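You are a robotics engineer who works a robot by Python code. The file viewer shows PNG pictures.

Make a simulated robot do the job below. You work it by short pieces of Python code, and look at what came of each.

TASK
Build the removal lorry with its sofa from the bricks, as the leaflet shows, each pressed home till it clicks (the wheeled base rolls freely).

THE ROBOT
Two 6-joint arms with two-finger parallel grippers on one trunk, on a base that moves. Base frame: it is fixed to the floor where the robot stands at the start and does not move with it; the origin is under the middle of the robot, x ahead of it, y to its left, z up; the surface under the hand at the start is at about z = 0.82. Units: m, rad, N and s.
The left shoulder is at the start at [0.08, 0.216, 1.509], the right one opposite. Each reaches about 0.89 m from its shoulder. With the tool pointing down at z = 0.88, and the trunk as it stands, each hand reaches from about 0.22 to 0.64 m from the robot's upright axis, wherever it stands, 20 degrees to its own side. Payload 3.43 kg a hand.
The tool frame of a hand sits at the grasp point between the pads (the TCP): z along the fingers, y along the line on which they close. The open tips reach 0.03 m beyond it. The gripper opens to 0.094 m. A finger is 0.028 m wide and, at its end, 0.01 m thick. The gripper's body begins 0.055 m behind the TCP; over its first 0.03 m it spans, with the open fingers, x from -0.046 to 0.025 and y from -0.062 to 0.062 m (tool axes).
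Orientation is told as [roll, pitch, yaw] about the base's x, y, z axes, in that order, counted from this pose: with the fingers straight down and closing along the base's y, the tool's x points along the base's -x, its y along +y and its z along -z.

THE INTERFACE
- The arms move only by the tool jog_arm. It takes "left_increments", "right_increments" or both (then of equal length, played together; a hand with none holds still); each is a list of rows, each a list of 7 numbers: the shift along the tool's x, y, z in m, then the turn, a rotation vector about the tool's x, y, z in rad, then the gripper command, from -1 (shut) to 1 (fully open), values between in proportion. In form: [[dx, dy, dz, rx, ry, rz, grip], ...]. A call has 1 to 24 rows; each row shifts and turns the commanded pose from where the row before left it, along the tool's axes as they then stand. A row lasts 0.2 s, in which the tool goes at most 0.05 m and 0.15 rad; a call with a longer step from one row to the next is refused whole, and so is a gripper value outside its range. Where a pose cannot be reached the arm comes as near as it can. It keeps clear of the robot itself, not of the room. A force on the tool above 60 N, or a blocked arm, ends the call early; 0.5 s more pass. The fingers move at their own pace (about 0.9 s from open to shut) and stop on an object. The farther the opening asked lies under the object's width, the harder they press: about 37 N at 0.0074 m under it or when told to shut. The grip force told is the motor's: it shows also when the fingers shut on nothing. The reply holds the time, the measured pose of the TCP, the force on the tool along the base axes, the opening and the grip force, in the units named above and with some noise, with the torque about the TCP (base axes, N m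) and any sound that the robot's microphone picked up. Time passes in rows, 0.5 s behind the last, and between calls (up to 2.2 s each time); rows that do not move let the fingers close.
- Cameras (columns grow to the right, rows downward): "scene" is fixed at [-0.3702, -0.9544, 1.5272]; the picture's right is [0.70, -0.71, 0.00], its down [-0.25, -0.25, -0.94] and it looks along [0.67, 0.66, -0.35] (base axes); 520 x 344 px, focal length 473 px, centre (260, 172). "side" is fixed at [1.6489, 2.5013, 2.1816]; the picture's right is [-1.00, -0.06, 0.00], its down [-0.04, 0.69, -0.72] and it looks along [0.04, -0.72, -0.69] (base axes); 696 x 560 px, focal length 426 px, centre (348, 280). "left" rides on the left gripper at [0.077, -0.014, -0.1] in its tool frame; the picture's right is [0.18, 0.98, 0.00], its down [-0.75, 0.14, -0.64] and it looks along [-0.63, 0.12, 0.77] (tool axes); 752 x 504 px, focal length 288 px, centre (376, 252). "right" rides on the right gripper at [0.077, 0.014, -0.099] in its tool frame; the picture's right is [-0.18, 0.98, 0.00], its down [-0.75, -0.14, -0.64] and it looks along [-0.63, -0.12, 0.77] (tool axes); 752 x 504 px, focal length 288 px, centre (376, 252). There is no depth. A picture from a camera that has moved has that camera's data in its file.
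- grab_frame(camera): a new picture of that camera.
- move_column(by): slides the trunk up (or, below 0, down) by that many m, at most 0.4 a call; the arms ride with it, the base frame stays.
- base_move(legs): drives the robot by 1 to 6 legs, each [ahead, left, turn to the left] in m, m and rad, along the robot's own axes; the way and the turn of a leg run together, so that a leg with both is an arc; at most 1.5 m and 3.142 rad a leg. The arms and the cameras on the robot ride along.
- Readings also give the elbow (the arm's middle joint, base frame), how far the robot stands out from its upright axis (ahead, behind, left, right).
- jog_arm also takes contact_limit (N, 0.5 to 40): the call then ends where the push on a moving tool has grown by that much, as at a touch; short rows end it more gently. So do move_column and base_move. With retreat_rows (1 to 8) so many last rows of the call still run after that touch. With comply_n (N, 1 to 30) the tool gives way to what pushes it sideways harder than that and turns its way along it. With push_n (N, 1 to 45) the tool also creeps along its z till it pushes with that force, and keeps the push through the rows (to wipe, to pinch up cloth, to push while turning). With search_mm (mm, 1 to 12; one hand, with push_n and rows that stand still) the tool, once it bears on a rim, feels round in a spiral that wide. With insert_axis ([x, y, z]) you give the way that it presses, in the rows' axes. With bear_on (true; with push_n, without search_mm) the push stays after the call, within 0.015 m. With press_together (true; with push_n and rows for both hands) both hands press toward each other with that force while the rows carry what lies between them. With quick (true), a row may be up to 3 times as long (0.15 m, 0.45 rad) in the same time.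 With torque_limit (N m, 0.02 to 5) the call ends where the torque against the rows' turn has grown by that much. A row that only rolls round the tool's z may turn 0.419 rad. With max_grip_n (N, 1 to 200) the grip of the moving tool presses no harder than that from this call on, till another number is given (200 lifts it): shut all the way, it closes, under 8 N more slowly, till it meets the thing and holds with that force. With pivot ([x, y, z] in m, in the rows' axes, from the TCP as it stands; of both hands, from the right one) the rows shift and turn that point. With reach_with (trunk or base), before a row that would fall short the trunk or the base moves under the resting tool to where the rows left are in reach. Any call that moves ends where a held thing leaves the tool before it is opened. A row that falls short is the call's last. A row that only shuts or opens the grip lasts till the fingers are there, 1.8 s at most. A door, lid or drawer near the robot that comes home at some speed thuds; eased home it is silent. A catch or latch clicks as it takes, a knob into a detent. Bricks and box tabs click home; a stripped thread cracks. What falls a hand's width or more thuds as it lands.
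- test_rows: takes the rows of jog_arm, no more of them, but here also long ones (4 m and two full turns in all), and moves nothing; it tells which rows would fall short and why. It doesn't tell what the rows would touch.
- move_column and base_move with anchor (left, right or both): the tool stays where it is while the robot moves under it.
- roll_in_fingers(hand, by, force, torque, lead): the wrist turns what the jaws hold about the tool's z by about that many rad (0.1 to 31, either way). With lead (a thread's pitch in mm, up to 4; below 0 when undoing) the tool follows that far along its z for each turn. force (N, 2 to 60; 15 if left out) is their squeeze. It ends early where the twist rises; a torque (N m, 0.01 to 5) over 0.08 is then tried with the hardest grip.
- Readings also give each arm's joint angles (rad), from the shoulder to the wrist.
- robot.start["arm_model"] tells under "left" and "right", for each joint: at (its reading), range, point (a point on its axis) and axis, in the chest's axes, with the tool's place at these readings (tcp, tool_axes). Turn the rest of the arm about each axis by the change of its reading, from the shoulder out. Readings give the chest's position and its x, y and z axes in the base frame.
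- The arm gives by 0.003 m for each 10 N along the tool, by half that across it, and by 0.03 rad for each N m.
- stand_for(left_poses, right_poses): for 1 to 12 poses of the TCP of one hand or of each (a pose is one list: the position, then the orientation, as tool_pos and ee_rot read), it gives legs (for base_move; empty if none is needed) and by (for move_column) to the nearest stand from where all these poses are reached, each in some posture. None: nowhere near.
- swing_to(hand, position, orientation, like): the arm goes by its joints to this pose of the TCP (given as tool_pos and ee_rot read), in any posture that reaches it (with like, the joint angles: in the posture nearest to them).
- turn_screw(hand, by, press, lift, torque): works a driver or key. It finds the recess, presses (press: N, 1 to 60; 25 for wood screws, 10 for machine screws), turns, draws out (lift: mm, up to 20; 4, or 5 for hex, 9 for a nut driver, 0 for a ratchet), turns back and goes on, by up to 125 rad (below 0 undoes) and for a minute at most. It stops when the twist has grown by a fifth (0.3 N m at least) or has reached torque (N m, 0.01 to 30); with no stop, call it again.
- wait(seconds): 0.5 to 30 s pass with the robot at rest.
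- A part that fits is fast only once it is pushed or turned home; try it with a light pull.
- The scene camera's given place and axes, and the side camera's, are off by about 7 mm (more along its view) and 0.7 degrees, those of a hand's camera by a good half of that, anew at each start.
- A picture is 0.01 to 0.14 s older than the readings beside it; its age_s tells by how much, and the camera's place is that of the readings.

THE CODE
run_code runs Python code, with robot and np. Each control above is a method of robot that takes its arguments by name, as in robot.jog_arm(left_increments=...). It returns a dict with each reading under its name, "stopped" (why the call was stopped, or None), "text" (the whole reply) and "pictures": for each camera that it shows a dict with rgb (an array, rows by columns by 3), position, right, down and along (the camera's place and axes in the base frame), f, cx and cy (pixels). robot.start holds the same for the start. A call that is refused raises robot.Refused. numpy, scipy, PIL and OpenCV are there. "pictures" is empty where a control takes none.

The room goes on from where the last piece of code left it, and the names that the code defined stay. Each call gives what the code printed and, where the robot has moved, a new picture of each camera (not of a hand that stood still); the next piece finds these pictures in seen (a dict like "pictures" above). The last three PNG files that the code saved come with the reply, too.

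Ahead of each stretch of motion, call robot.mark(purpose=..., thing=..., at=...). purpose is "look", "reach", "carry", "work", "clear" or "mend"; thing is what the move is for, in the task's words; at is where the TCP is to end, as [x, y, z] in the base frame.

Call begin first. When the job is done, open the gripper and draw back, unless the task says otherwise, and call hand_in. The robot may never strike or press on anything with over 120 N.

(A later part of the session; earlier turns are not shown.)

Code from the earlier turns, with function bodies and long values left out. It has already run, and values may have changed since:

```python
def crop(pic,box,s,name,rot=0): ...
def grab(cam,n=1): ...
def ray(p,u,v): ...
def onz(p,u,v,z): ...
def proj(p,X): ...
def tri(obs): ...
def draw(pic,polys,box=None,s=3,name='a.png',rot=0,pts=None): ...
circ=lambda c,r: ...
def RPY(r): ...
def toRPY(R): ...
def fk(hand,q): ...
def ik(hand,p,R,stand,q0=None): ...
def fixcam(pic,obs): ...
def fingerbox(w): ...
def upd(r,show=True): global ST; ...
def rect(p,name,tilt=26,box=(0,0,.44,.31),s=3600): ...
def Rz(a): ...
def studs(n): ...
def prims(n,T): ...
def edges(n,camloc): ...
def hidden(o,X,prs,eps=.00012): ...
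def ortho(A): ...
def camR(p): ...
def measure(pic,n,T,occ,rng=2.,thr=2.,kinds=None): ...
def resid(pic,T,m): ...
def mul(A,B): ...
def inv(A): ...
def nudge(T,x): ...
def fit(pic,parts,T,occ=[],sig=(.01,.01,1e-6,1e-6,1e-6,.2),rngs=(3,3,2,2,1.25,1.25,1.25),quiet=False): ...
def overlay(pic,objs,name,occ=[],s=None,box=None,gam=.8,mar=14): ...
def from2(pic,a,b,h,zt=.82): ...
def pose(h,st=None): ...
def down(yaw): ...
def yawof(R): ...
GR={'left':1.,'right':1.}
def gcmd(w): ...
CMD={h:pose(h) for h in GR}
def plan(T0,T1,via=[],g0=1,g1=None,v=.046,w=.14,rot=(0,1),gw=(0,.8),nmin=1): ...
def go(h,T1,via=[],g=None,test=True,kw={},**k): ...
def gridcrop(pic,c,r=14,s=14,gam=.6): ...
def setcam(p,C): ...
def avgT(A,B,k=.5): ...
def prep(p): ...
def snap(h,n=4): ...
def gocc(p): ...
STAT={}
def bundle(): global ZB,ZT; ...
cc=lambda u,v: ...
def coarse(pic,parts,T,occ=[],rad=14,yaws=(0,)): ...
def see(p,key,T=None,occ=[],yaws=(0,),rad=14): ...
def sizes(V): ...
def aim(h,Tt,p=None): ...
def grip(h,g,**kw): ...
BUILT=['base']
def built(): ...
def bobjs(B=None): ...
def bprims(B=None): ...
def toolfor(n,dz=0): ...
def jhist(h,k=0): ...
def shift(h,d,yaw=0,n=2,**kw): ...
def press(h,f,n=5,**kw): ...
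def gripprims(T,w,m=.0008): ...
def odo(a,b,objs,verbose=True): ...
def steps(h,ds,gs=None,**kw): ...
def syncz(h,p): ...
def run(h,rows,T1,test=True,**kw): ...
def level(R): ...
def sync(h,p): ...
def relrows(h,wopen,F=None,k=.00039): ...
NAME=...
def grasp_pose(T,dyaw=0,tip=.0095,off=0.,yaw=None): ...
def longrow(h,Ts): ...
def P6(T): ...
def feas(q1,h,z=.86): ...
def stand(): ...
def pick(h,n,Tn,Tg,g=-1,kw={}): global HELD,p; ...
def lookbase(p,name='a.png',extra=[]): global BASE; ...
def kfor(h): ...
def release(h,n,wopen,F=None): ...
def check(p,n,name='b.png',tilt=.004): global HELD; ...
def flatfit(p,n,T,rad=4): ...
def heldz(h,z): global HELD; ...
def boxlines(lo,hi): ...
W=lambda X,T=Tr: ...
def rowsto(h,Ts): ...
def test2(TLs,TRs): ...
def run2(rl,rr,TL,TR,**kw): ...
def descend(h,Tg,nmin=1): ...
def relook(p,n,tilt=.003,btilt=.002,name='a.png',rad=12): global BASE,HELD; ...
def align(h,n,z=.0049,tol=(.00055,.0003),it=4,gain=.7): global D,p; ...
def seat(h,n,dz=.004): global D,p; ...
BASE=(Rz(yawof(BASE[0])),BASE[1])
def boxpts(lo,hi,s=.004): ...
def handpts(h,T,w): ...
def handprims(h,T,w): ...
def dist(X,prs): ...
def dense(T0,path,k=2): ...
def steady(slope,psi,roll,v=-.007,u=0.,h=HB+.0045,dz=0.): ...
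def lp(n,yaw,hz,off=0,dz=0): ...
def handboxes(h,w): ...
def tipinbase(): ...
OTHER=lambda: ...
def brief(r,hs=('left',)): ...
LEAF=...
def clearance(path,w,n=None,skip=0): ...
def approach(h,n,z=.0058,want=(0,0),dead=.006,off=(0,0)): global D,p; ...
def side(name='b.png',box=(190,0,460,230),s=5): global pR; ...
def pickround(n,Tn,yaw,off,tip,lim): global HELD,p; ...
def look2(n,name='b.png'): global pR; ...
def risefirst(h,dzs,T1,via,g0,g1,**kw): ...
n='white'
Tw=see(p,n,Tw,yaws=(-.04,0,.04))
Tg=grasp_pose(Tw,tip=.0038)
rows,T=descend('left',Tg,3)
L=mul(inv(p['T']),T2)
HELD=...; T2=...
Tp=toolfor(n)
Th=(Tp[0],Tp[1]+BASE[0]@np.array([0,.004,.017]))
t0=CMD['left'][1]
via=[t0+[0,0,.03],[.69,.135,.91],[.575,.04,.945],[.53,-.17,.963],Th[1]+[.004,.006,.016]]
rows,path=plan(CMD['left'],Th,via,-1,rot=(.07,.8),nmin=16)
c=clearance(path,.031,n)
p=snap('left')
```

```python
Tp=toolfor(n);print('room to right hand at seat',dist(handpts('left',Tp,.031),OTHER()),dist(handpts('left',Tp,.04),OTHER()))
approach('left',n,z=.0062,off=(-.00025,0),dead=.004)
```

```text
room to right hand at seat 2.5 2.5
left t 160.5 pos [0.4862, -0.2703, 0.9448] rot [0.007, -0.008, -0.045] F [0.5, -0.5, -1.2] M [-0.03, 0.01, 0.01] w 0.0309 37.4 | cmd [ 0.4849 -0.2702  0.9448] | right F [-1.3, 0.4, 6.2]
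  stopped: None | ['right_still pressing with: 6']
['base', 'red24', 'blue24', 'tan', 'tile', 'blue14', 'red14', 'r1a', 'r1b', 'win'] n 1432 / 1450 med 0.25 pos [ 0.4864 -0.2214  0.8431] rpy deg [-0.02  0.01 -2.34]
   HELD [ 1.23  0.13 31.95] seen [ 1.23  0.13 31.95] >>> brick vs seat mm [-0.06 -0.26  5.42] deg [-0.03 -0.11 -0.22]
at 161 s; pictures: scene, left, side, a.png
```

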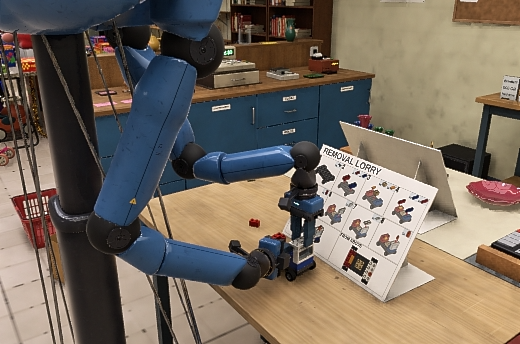

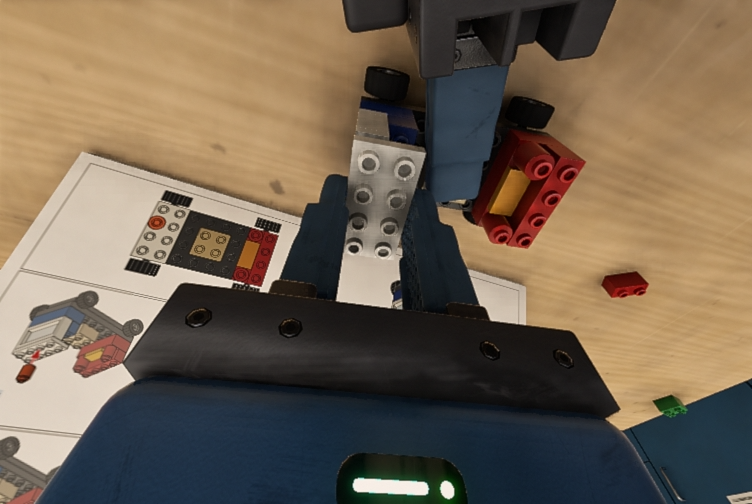

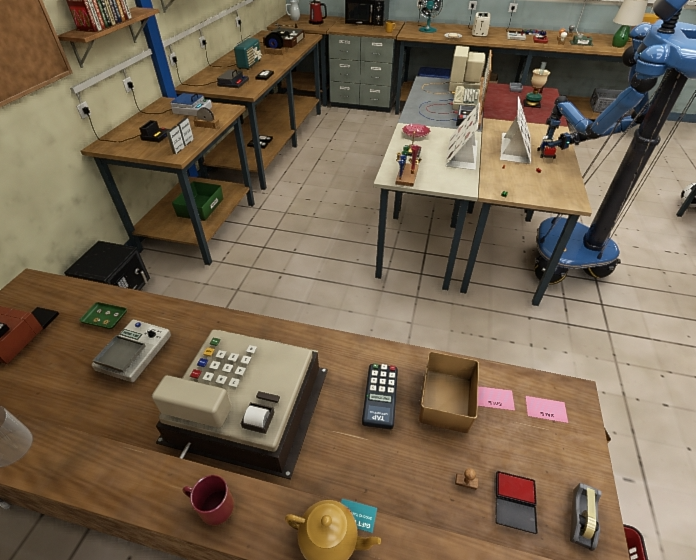

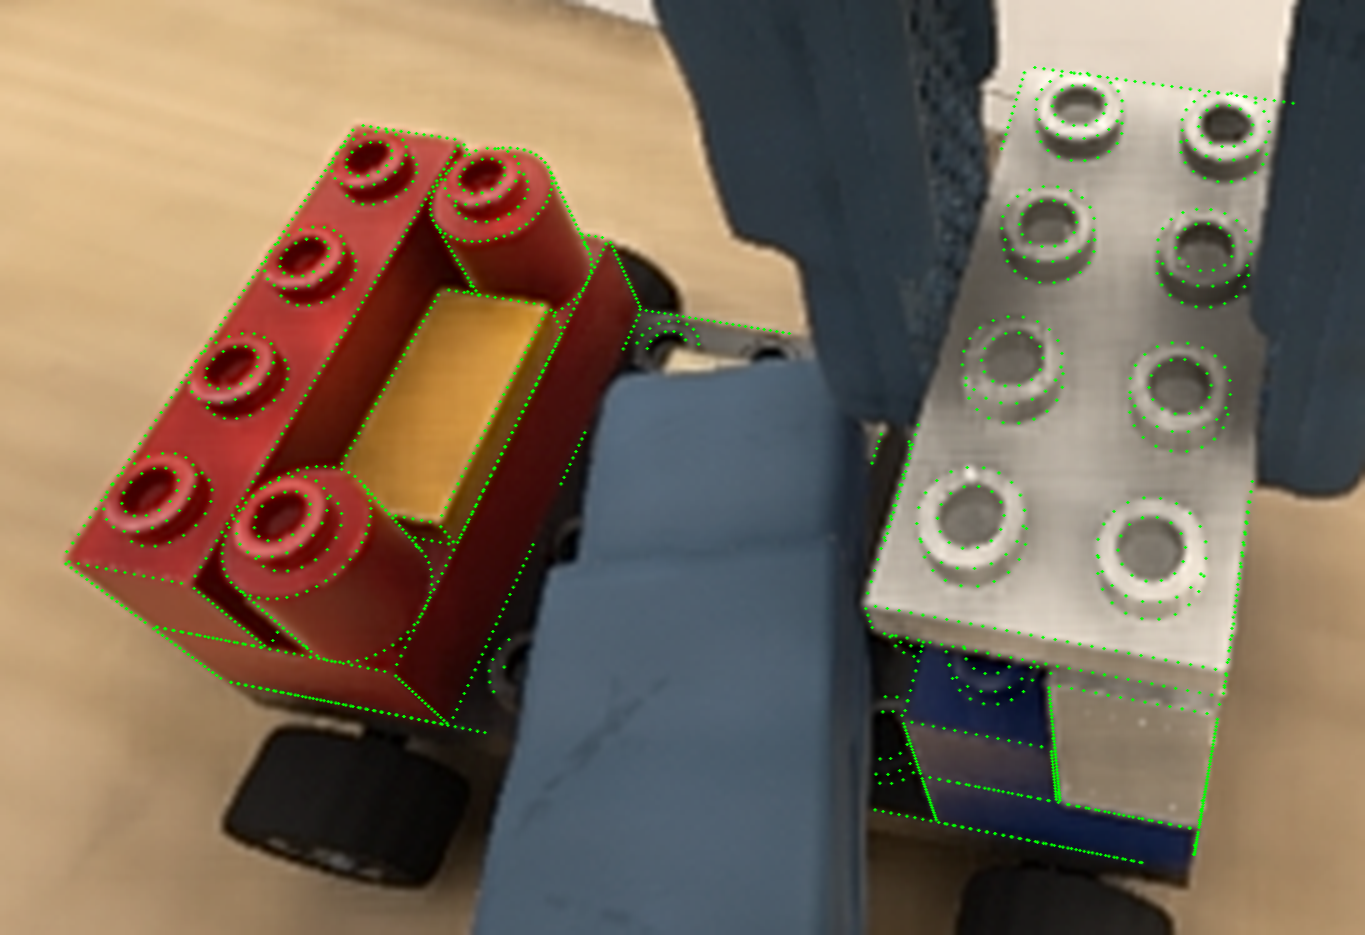

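```python
robot.mark(purpose='work',thing=NAME[n],at=toolfor(n)[1].tolist())
steps('left',[[-.0001,.0002,-.002],[0,0,-.0018]]);p=snap('left');D=relook(p,n,btilt=.006)
```

```text
left t 161.1 pos [0.4849, -0.2694, 0.944] rot [0.002, -0.01, -0.04] F [-0.8, 0.5, 4.5] M [-0.05, 0.05, 0.09] w 0.0309 36.7 | cmd [ 0.4848 -0.27    0.941 ] | right F [-0.8, 0.1, 5.8]
  stopped: None | ['right_still pressing with: 6']
['base', 'red24', 'blue24', 'tan', 'tile', 'blue14', 'red14', 'r1a', 'r1b', 'win'] n 1442 / 1468 med 0.25 pos [ 0.4865 -0.222   0.8442] rpy deg [-0.15 -0.1  -2.21]
   HELD [ 1.26  0.12 31.93] seen [ 1.26  0.12 31.93] >>> brick vs seat mm [0.01 0.12 3.56] deg [-0.07 -0.09 -0.14]
at 161 s; pictures: scene, side, a.png
```

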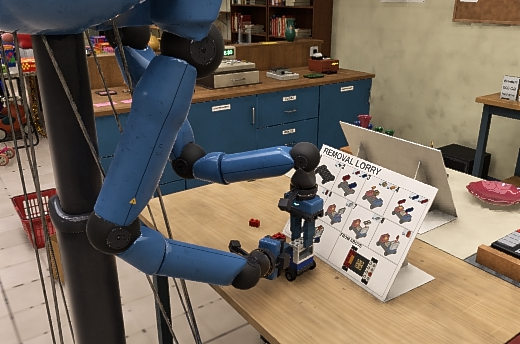

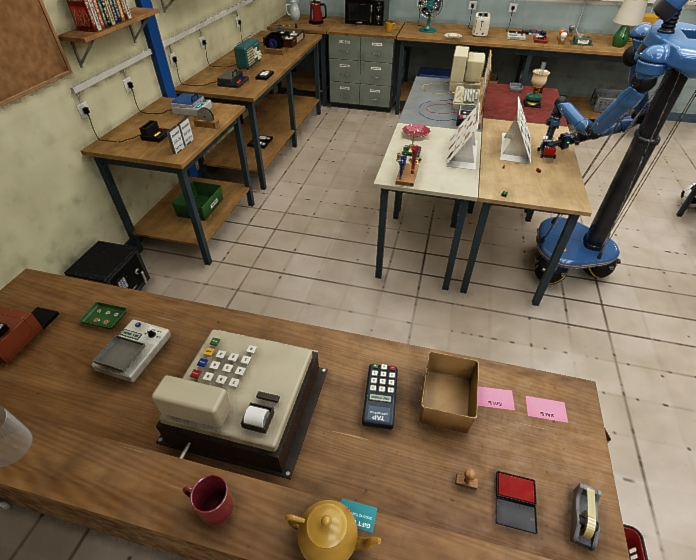

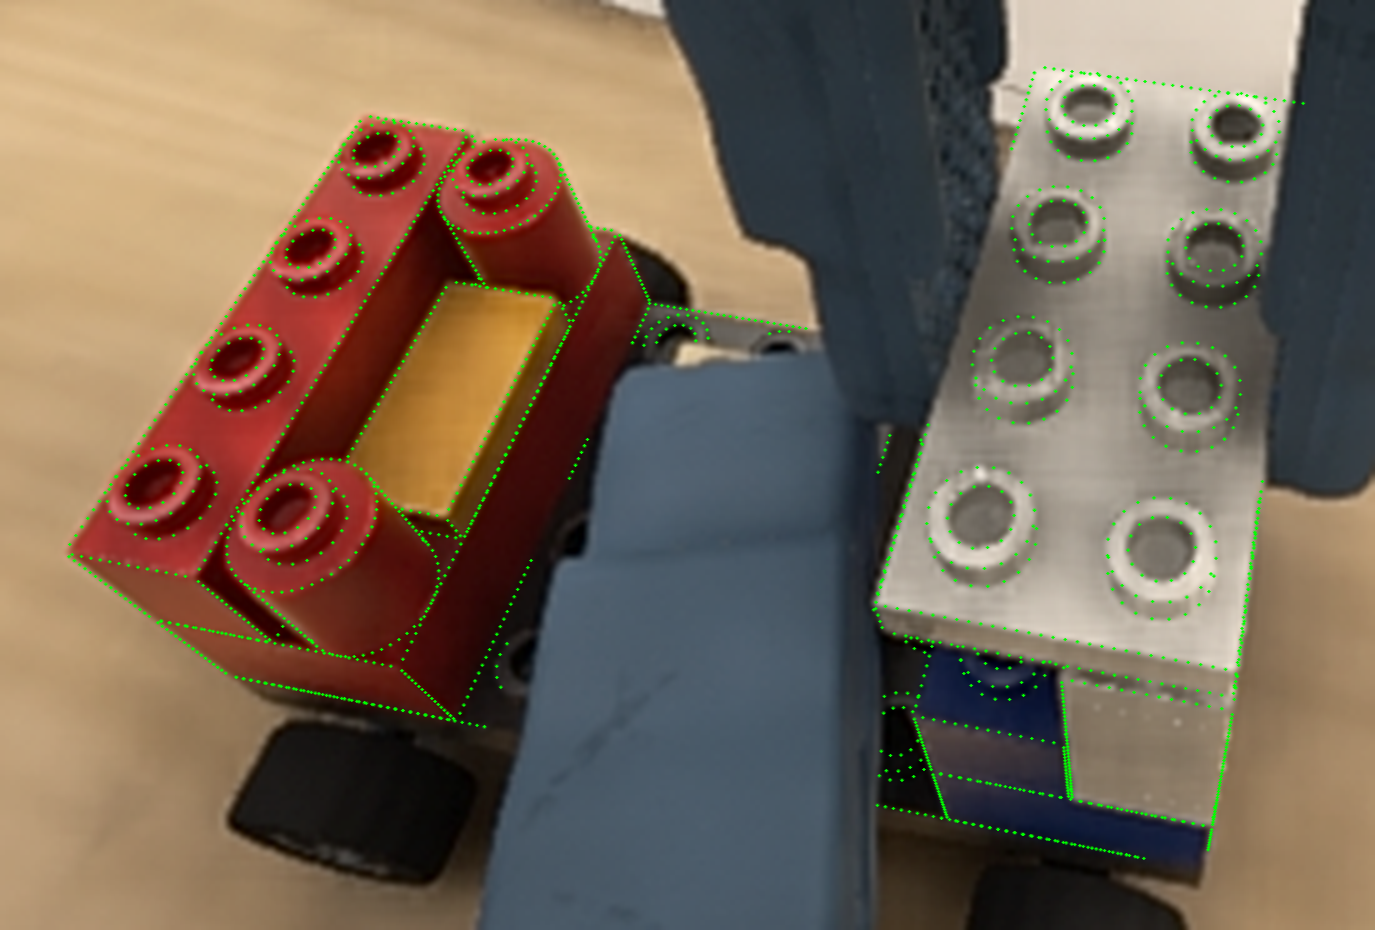

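```python
r=press('left',21,7);print('click' in r['text']);p=snap('left');D=relook(p,n,btilt=.006,tilt=.01)
```

```text
left t 162.7 pos [0.4858, -0.2693, 0.9395] rot [0.0, -0.005, -0.045] F [-1.5, 2.3, 20.5] M [0.0, 0.2, 0.03] w 0.0309 37.2 | cmd [ 0.4848 -0.27    0.9395] | right F [0.3, -2.8, 7.8]
  stopped: None | ['left_mean force: [-1.29, 1.74, 16.95]', 'right_mean force: [1.0, -1.67, 5.99]', 'right_still pressing with: 6', 'heard: click']
True
['base', 'red24', 'blue24', 'tan', 'tile', 'blue14', 'red14', 'r1a', 'r1b', 'win'] n 1410 / 1425 med 0.25 pos [ 0.4863 -0.2218  0.8439] rpy deg [ 0.01 -0.04 -2.37]
   HELD [ 1.39  0.1  31.75] seen [ 1.39  0.1  31.75] >>> brick vs seat mm [ 0.01 -0.15  0.24] deg [-0.42  0.35 -0.19]
at 163 s; pictures: scene, left, side, a.png
```

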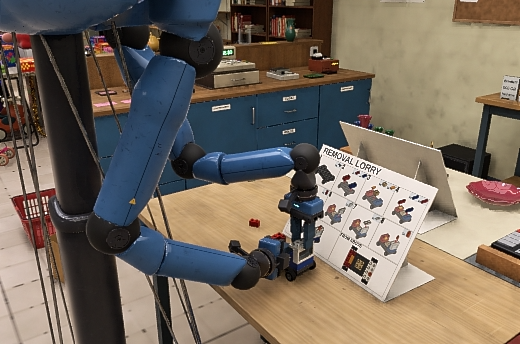

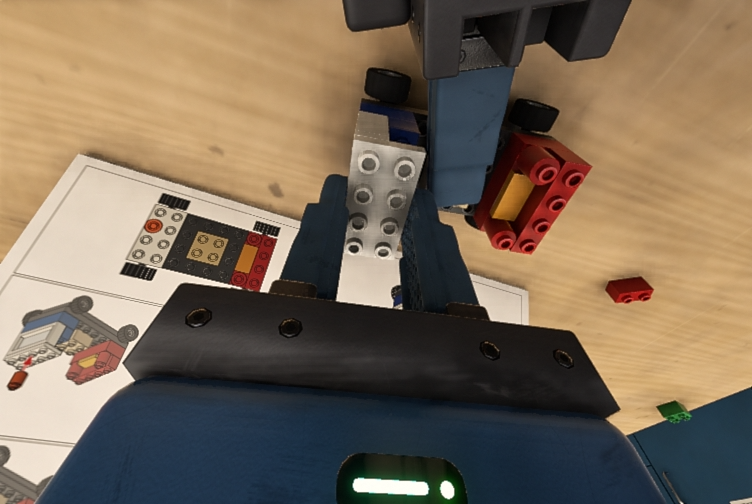

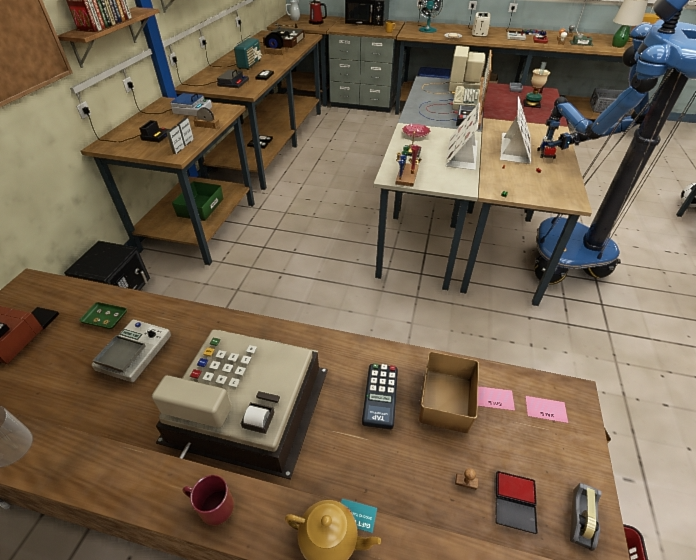

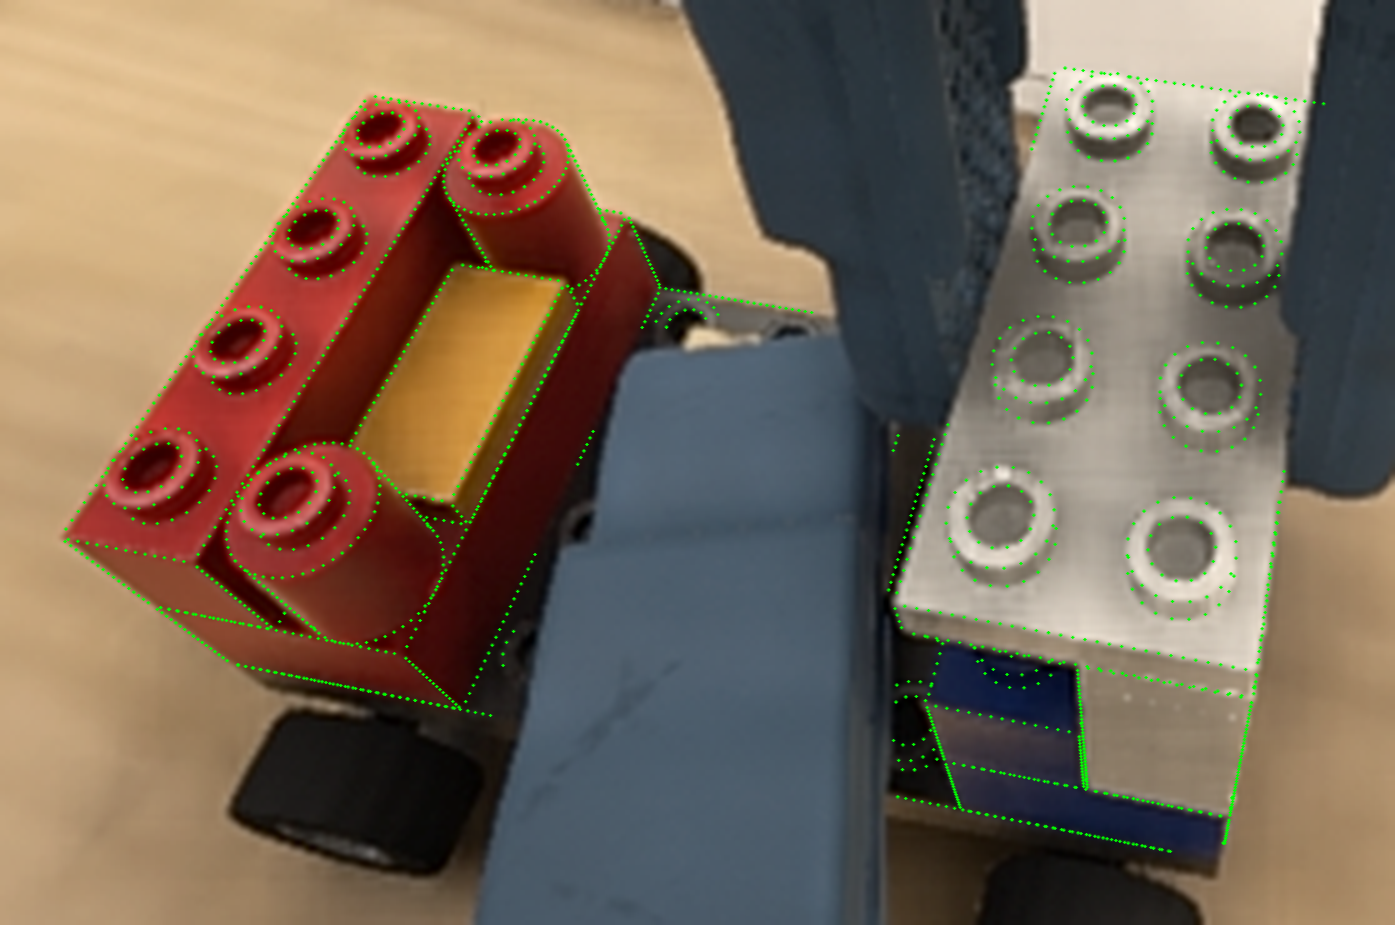

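```python
r=release('left',n,.041);p=snap('left');sync('left',p);D=check(p,n,'a.png');BUILT.append(n)
crop(p,(100,180,300,310),6,'b.png',0)
n='lamp';Tl=STAT[n];print(Tl[1],LEAF)
t0=CMD['left'][1]
for yw in [0,-20,-40,-60]:
    Tg=grasp_pose(Tl,tip=.0098,yaw=np.radians(yw));Th=(Tg[0],Tg[1]+[0,0,.03])
    via=[t0+[0.002,0.003,.03],[.53,-.17,.965],[.575,.04,.95],[.76,.05,.915]]
    rows,path=risefirst('left',[.008,.010],Th,via,GR['left'],gcmd(.036),rot=(.15,.9),gw=(.25,1))
    print(yw,len(rows),robot.test_rows(left_increments=rows)['text'][:300]);c=clearance(path+[Tg],.041)
```

```text
left t 163.8 pos [0.4855, -0.2685, 0.9411] rot [-0.001, -0.006, -0.04] F [0.5, 0.9, -0.4] M [-0.01, -0.01, 0.02] w 0.0405 0.0 | cmd [ 0.4858 -0.2693  0.9395] | right F [0.0, 0.8, 5.6]
  stopped: None | ['right_still pressing with: 6']
['base', 'red24', 'blue24', 'tan', 'tile', 'blue14', 'red14', 'r1a', 'r1b', 'win'] n 1698 / 2028 med 0.25 pos [ 0.4868 -0.2213  0.8442] rpy deg [-0.   -0.03 -2.22]
['base', 'red24', 'blue24', 'tan', 'tile', 'blue14', 'red14', 'r1a', 'r1b', 'win'] n 1430 / 1450 med 0.25 pos [ 0.4868 -0.2213  0.8442] rpy deg [ 0.   -0.05 -2.22]
   HELD [ 0.94 -0.04 33.18] seen [ 0.94 -0.04 33.18] >>> brick vs seat mm [ 0.04 -0.03  0.23] deg [-0.07  0.12 -0.09]
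[ 0.8082 -0.0182  0.8167] ('b', array([[-0.2251,  0.8597,  0.4585],
       [-0.9743, -0.1986, -0.1059],
       [ 0.    , -0.4706,  0.8823]]), array([ 0.6408, -0.303 ,  0.9551]), array([0.215, 0.004, 0.155]))
0 16 every row is in reach
clearance cart/right/loose/leaflet [ 4.6  8.  12.8 42.5] at [ 0  0 33 31] of 34
-20 16 every row is in reach
clearance cart/right/loose/leaflet [ 4.6  8.  12.8 62.2] at [ 0  0 33 31] of 34
-40 16 every row is in reach
clearance cart/right/loose/leaflet [ 4.6  8.  12.8 59.5] at [ 0  0 33 31] of 34
-60 16 every row is in reach
clearance cart/right/loose/leaflet [ 4.6  8.  12.8 48.3] at [ 0  0 33 31] of 34
at 164 s; pictures: scene, left, side, a.png, b.png
```

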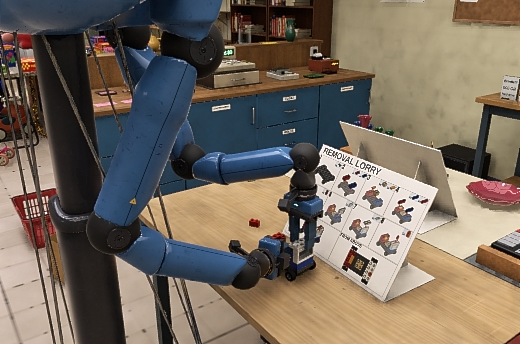

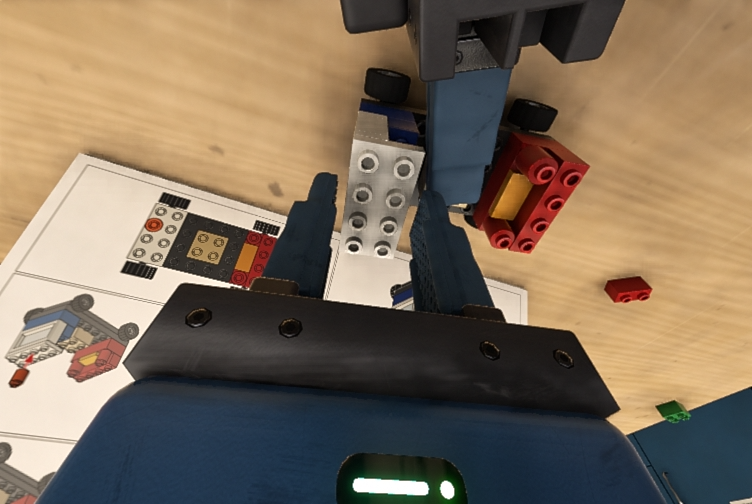

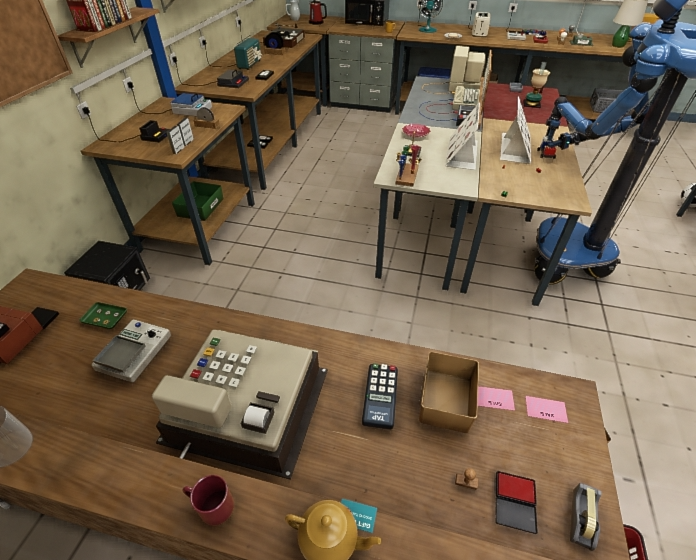

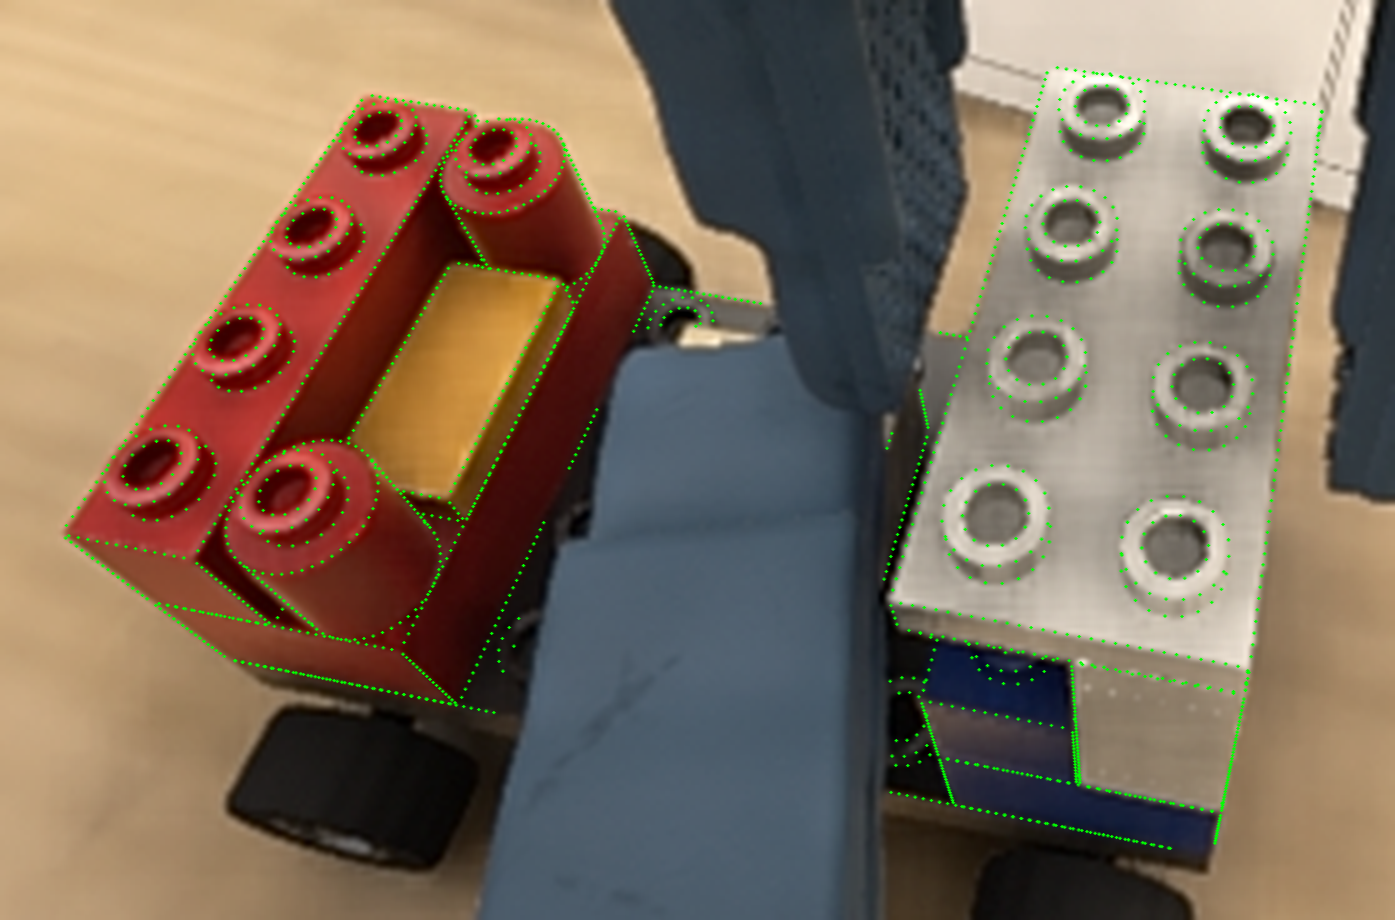

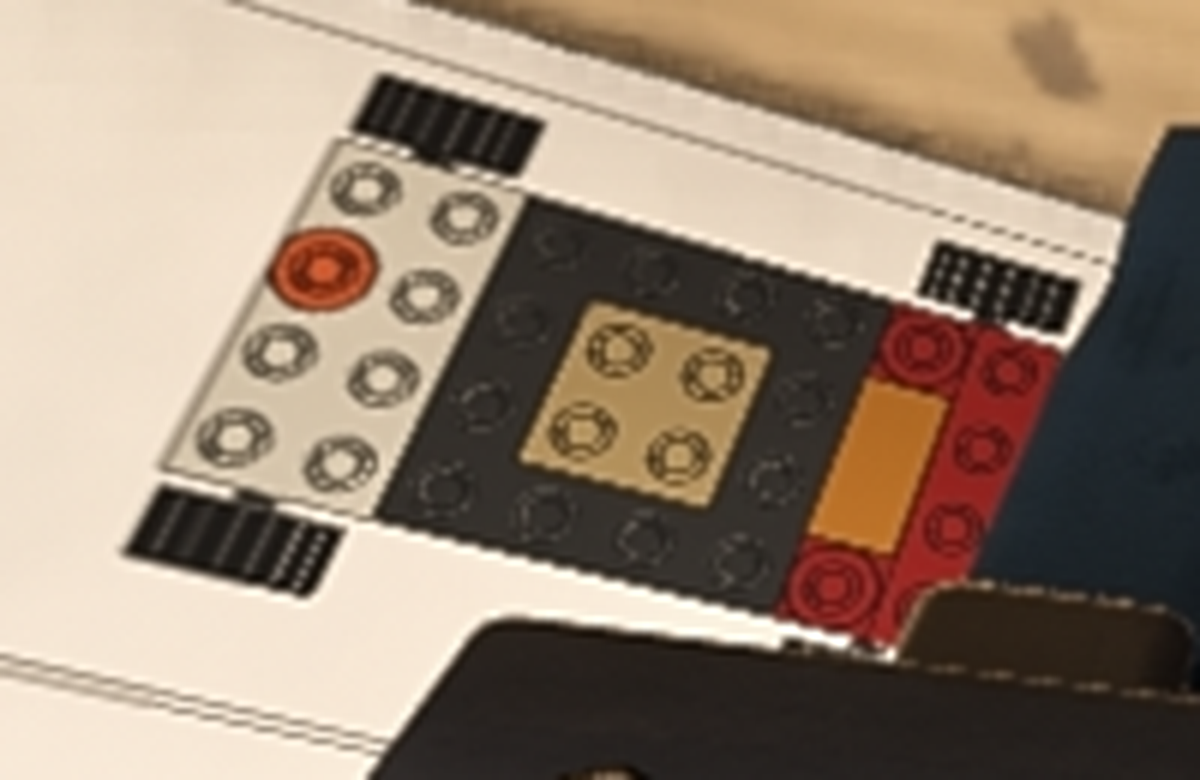

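```python
yw=np.radians(-22);Tg=grasp_pose(Tl,tip=.0098,yaw=yw);Th=(Tg[0],Tg[1]+[0,0,.03])
via=[t0+[0.002,0.003,.03],[.53,-.17,.965],[.585,.03,.95],[.76,.03,.915]]
rows,path=risefirst('left',[.008,.010],Th,via,GR['left'],gcmd(.034),rot=(.15,.9),gw=(.25,1));c=clearance(path+[Tg],.041)
for q in path: print(q[1].round(4),np.degrees(toRPY(q[0])).round(1))
assert c[3]>45
robot.mark(purpose='reach',thing=NAME[n],at=Tg[1].tolist())
run('left',rows,Th)
p=snap('left');Tl=flatfit(p,n,Tl,12);overlay(p,[(n,Tl)],'a.png',gocc(p),mar=30);print(mul(inv(p['T']),Tl)[1]*1000)
```

```text
clearance cart/right/loose/leaflet [ 4.6  8.  12.8 62.5] at [ 0  0 33 31] of 34
[ 0.4857 -0.2692  0.9496] [ 0.   0.  -2.5]
[ 0.4857 -0.2692  0.9596] [ 0.   0.  -2.5]
[ 0.493  -0.2539  0.968 ] [ 0.   0.  -2.5]
[ 0.5081 -0.2199  0.9684] [ 0.   0.  -2.5]
[ 0.5241 -0.179   0.9655] [ 0.   0.  -3.5]
[ 0.5379 -0.1374  0.9625] [ 0.   0.  -5.6]
[ 0.5504 -0.0954  0.9594] [ 0.   0.  -7.7]
[ 0.5627 -0.0534  0.9561] [ 0.   0.  -9.9]
[ 0.5824 -0.0145  0.9514] [  0.   0. -12.]
[0.6138 0.015  0.9445] [  0.    0.  -14.1]
[0.6543 0.0288 0.9362] [  0.    0.  -16.2]
[0.6972 0.029  0.9272] [  0.    0.  -18.3]
[0.739  0.0215 0.916 ] [  0.    0.  -20.5]
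[0.7774 0.0054 0.9022] [  0.   0. -22.]
[ 0.7992 -0.0099  0.8921] [  0.   0. -22.]
[ 0.8082 -0.0182  0.8871] [  0.   0. -22.]
left t 167.5 pos [0.8113, -0.0173, 0.8881] rot [-0.002, -0.002, -0.379] F [-0.8, -0.7, 0.6] M [0.01, -0.03, -0.02] w 0.0335 0.0 | cmd [ 0.8082 -0.0182  0.8871] | right F [-0.4, 0.5, 6.1]
  stopped: None | ['right_still pressing with: 6']
['lamp'] n 151 / 152 med 0.28 pos [ 0.8077 -0.0186  0.8179] rpy deg [ 0.  -0.   3.6]
[ 2.7893 -2.073  70.5919]
at 168 s; pictures: scene, left, side, a.png
```

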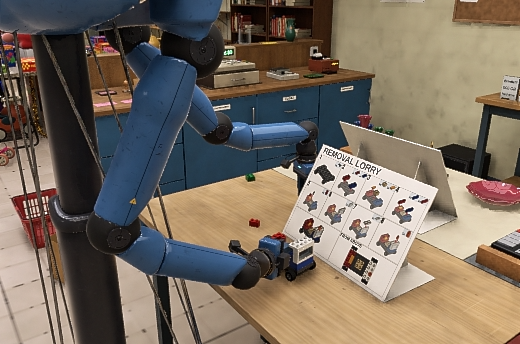

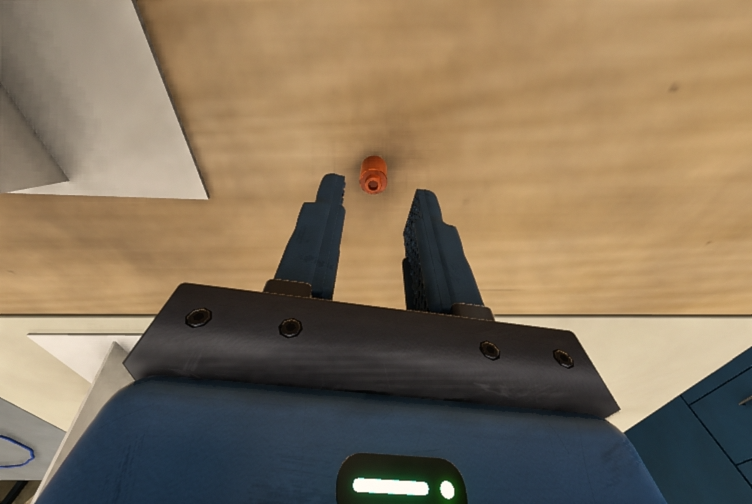

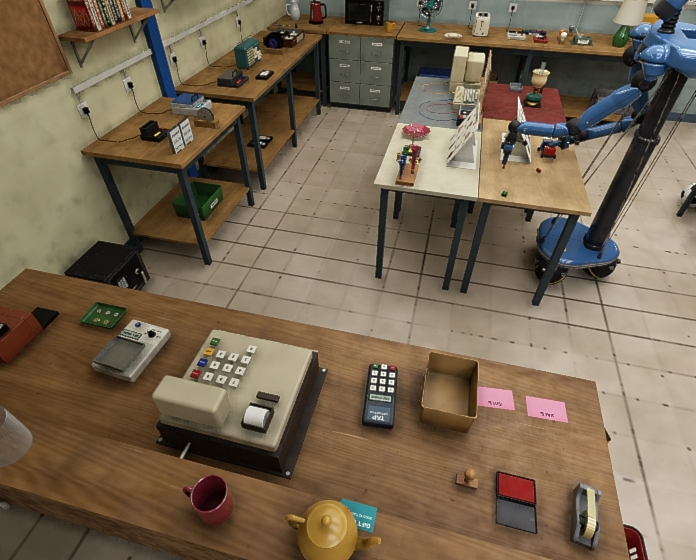

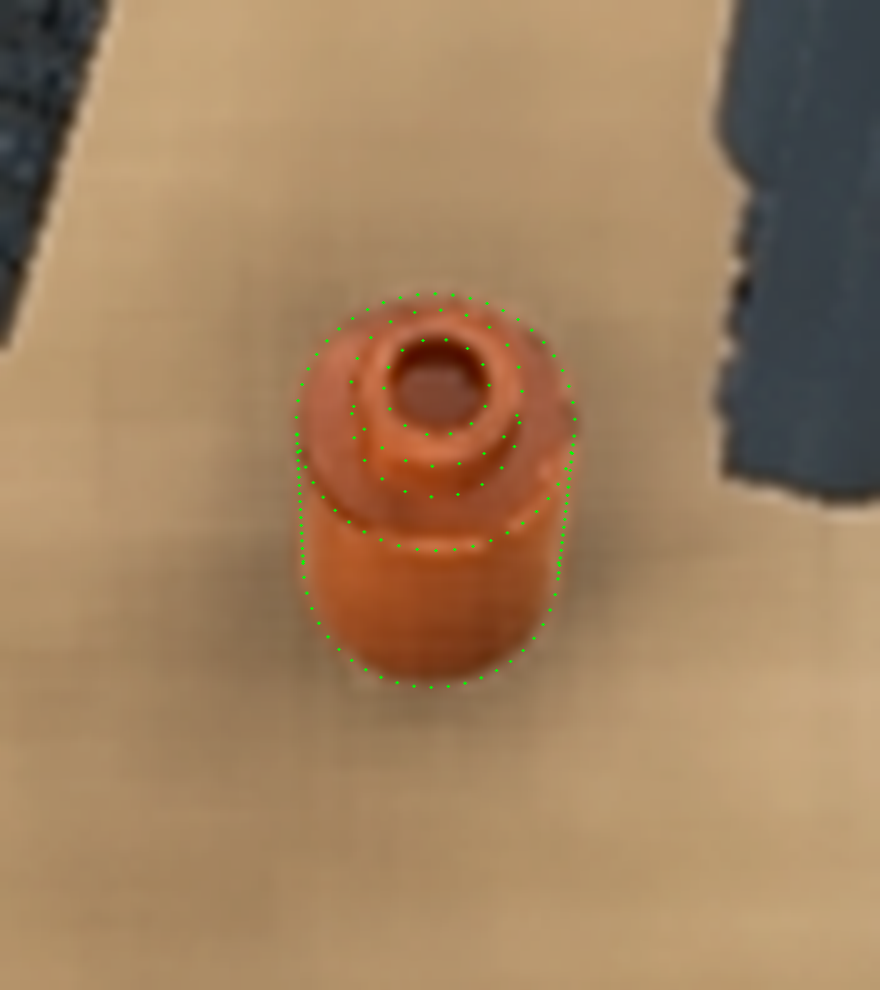

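```python
pickround(n,Tl,yw,0.,.0102,np.array([.003,.0013,.0016]))
```

```text
left t 168.6 pos [0.8062, -0.0184, 0.8573] rot [-0.002, 0.001, -0.387] F [-0.3, 0.3, 0.1] M [0.02, 0.0, 0.01] w 0.0335 0.1 | cmd [ 0.8049 -0.0192  0.8562] | right F [-0.5, -0.2, 5.6]
  stopped: None | ['right_still pressing with: 6']
['lamp'] n 150 / 153 med 0.34 pos [ 0.8075 -0.0183  0.8179] rpy deg [ 0.  -0.  -2.2]
in tool [-1.5054  1.6015 38.8647]
left t 169.0 pos [0.8075, -0.0177, 0.8579] rot [-0.002, 0.0, -0.385] F [1.1, 0.5, -0.1] M [0.0, 0.01, 0.01] w 0.0335 0.0 | cmd [ 0.8065 -0.0185  0.8568] | right F [-1.4, 0.4, 5.8]
  stopped: None | ['right_still pressing with: 6']
['lamp'] n 151 / 153 med 0.37 pos [ 0.8072 -0.0183  0.8179] rpy deg [ 0.   -0.   -1.13]
in tool [ 0.0587  0.0301 39.8193]
left t 170.0 pos [0.8074, -0.0177, 0.8571] rot [-0.002, 0.0, -0.385] F [-0.1, 0.8, -0.1] M [0.0, 0.01, 0.01] w 0.0142 37.3 | cmd [ 0.8065 -0.0185  0.8568] | right F [-1.9, 0.1, 5.5]
  stopped: None | ['left_mean force: [-0.08, 0.05, 0.04]', 'right_mean force: [-0.77, -0.1, 6.4]', 'right_still pressing with: 6']
['lamp'] n 88 / 91 med 0.35 pos [ 0.8077 -0.0174  0.8179] rpy deg [-0.03  0.   -6.45]
HELD [-0.3897  0.4402 39.222 ]
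at 170 s; pictures: scene, left, side, c.png
```

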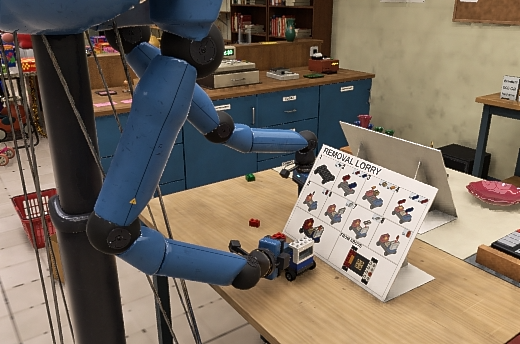

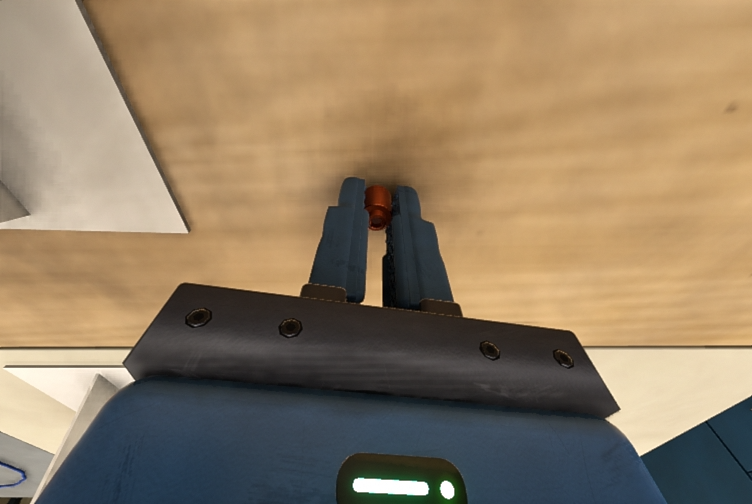

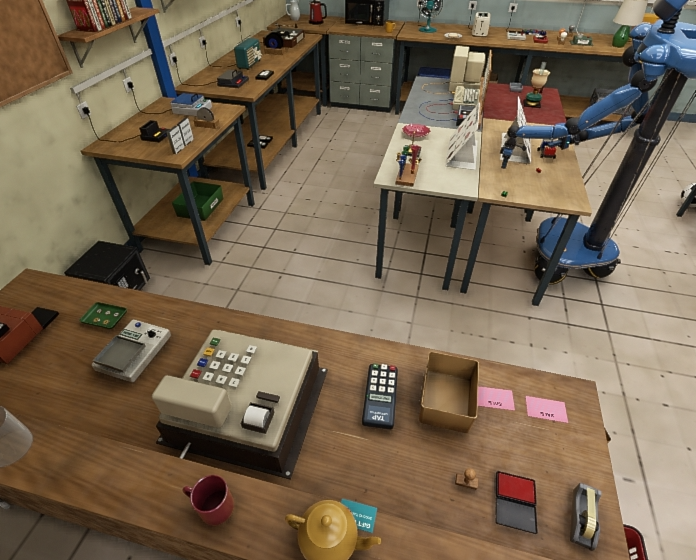

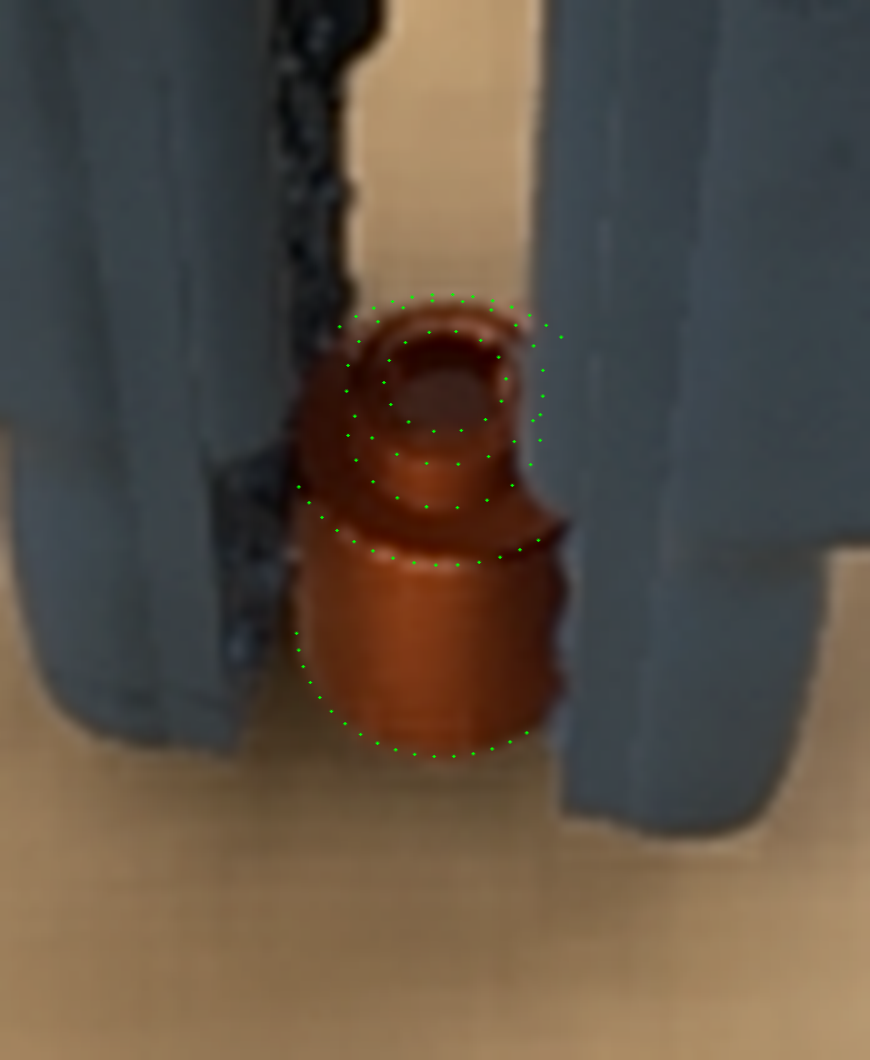

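```python
HELD=(HELD[0],np.r_[HELD[1][0],.00028,HELD[1][2]])
Tp=toolfor(n);Th=(Tp[0],Tp[1]+BASE[0]@np.array([-.001,.001,.016]));t0=CMD['left'][1]
via=[t0+[0,0.002,.03],[.76,.03,.912],[.585,.035,.948],[.53,-.16,.964],[.50,-.23,.976],Th[1]+[.003,.005,.012]]
rows,path=plan(CMD['left'],Th,via,-1,rot=(.12,.8),nmin=16);c=clearance(path,.0145,n)
for q in path: print(q[1].round(4),np.degrees(toRPY(q[0])).round(1))
assert c.min()>9 and c[3]>45
robot.mark(purpose='carry',thing=NAME[n],at=Tp[1].tolist())
run('left',rows,Th)
HZ=None;p=snap('left');D=relook(p,n)
```

```text
clearance cart/right/loose/leaflet [12.2 28.7 62.4 64.1] at [31 31 12  0] of 32
[ 0.8047 -0.0141  0.8747] [  0.    0.  -22.4]
[0.7872 0.0037 0.8975] [  0.    0.  -22.4]
[0.7542 0.0223 0.9105] [ -0.   -0.  -21.1]
[0.7157 0.0296 0.9206] [ -0.  -0. -19.]
[0.6762 0.0324 0.9292] [ -0.  -0. -17.]
[0.6368 0.0287 0.9375] [ -0.   -0.1 -14.9]
[0.6014 0.0111 0.9452] [ -0.   -0.1 -12.8]
[ 0.5755 -0.0192  0.9513] [ -0.   -0.1 -10.7]
[ 0.5594 -0.0561  0.9555] [-0.1 -0.1 -8.7]
[ 0.5482 -0.0949  0.9588] [-0.1 -0.1 -6.6]
[ 0.5366 -0.1335  0.9624] [-0.1 -0.1 -4.5]
[ 0.5239 -0.1718  0.9667] [-0.1 -0.1 -2.4]
[ 0.5089 -0.209   0.9724] [-0.1 -0.1 -2.2]
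[ 0.4918 -0.2453  0.9782] [-0.1 -0.1 -2.2]
[ 0.4795 -0.2683  0.9776] [-0.1 -0.1 -2.2]
[ 0.4751 -0.2761  0.9698] [-0.1 -0.1 -2.2]
left t 173.7 pos [0.4736, -0.278, 0.9668] rot [-0.002, -0.009, -0.036] F [0.3, -0.8, -0.7] M [0.0, -0.02, 0.0] w 0.0142 36.7 | cmd [ 0.4751 -0.2761  0.9698] | right F [-0.6, -1.2, 5.9]
  stopped: None | ['right_still pressing with: 6']
['base', 'red24', 'blue24', 'tan', 'tile', 'blue14', 'red14', 'r1a', 'r1b', 'win', 'white'] n 1797 / 1841 med 0.25 pos [ 0.4864 -0.2214  0.8427] rpy deg [-0.   -0.01 -2.24]
   HELD [-0.39  0.28 39.22] seen [-0.64  0.27 39.22] >>> brick vs seat mm [-2.28 -1.32 14.59] deg [ 0.01 -0.4   0.26]
at 174 s; pictures: scene, left, side, a.png
```

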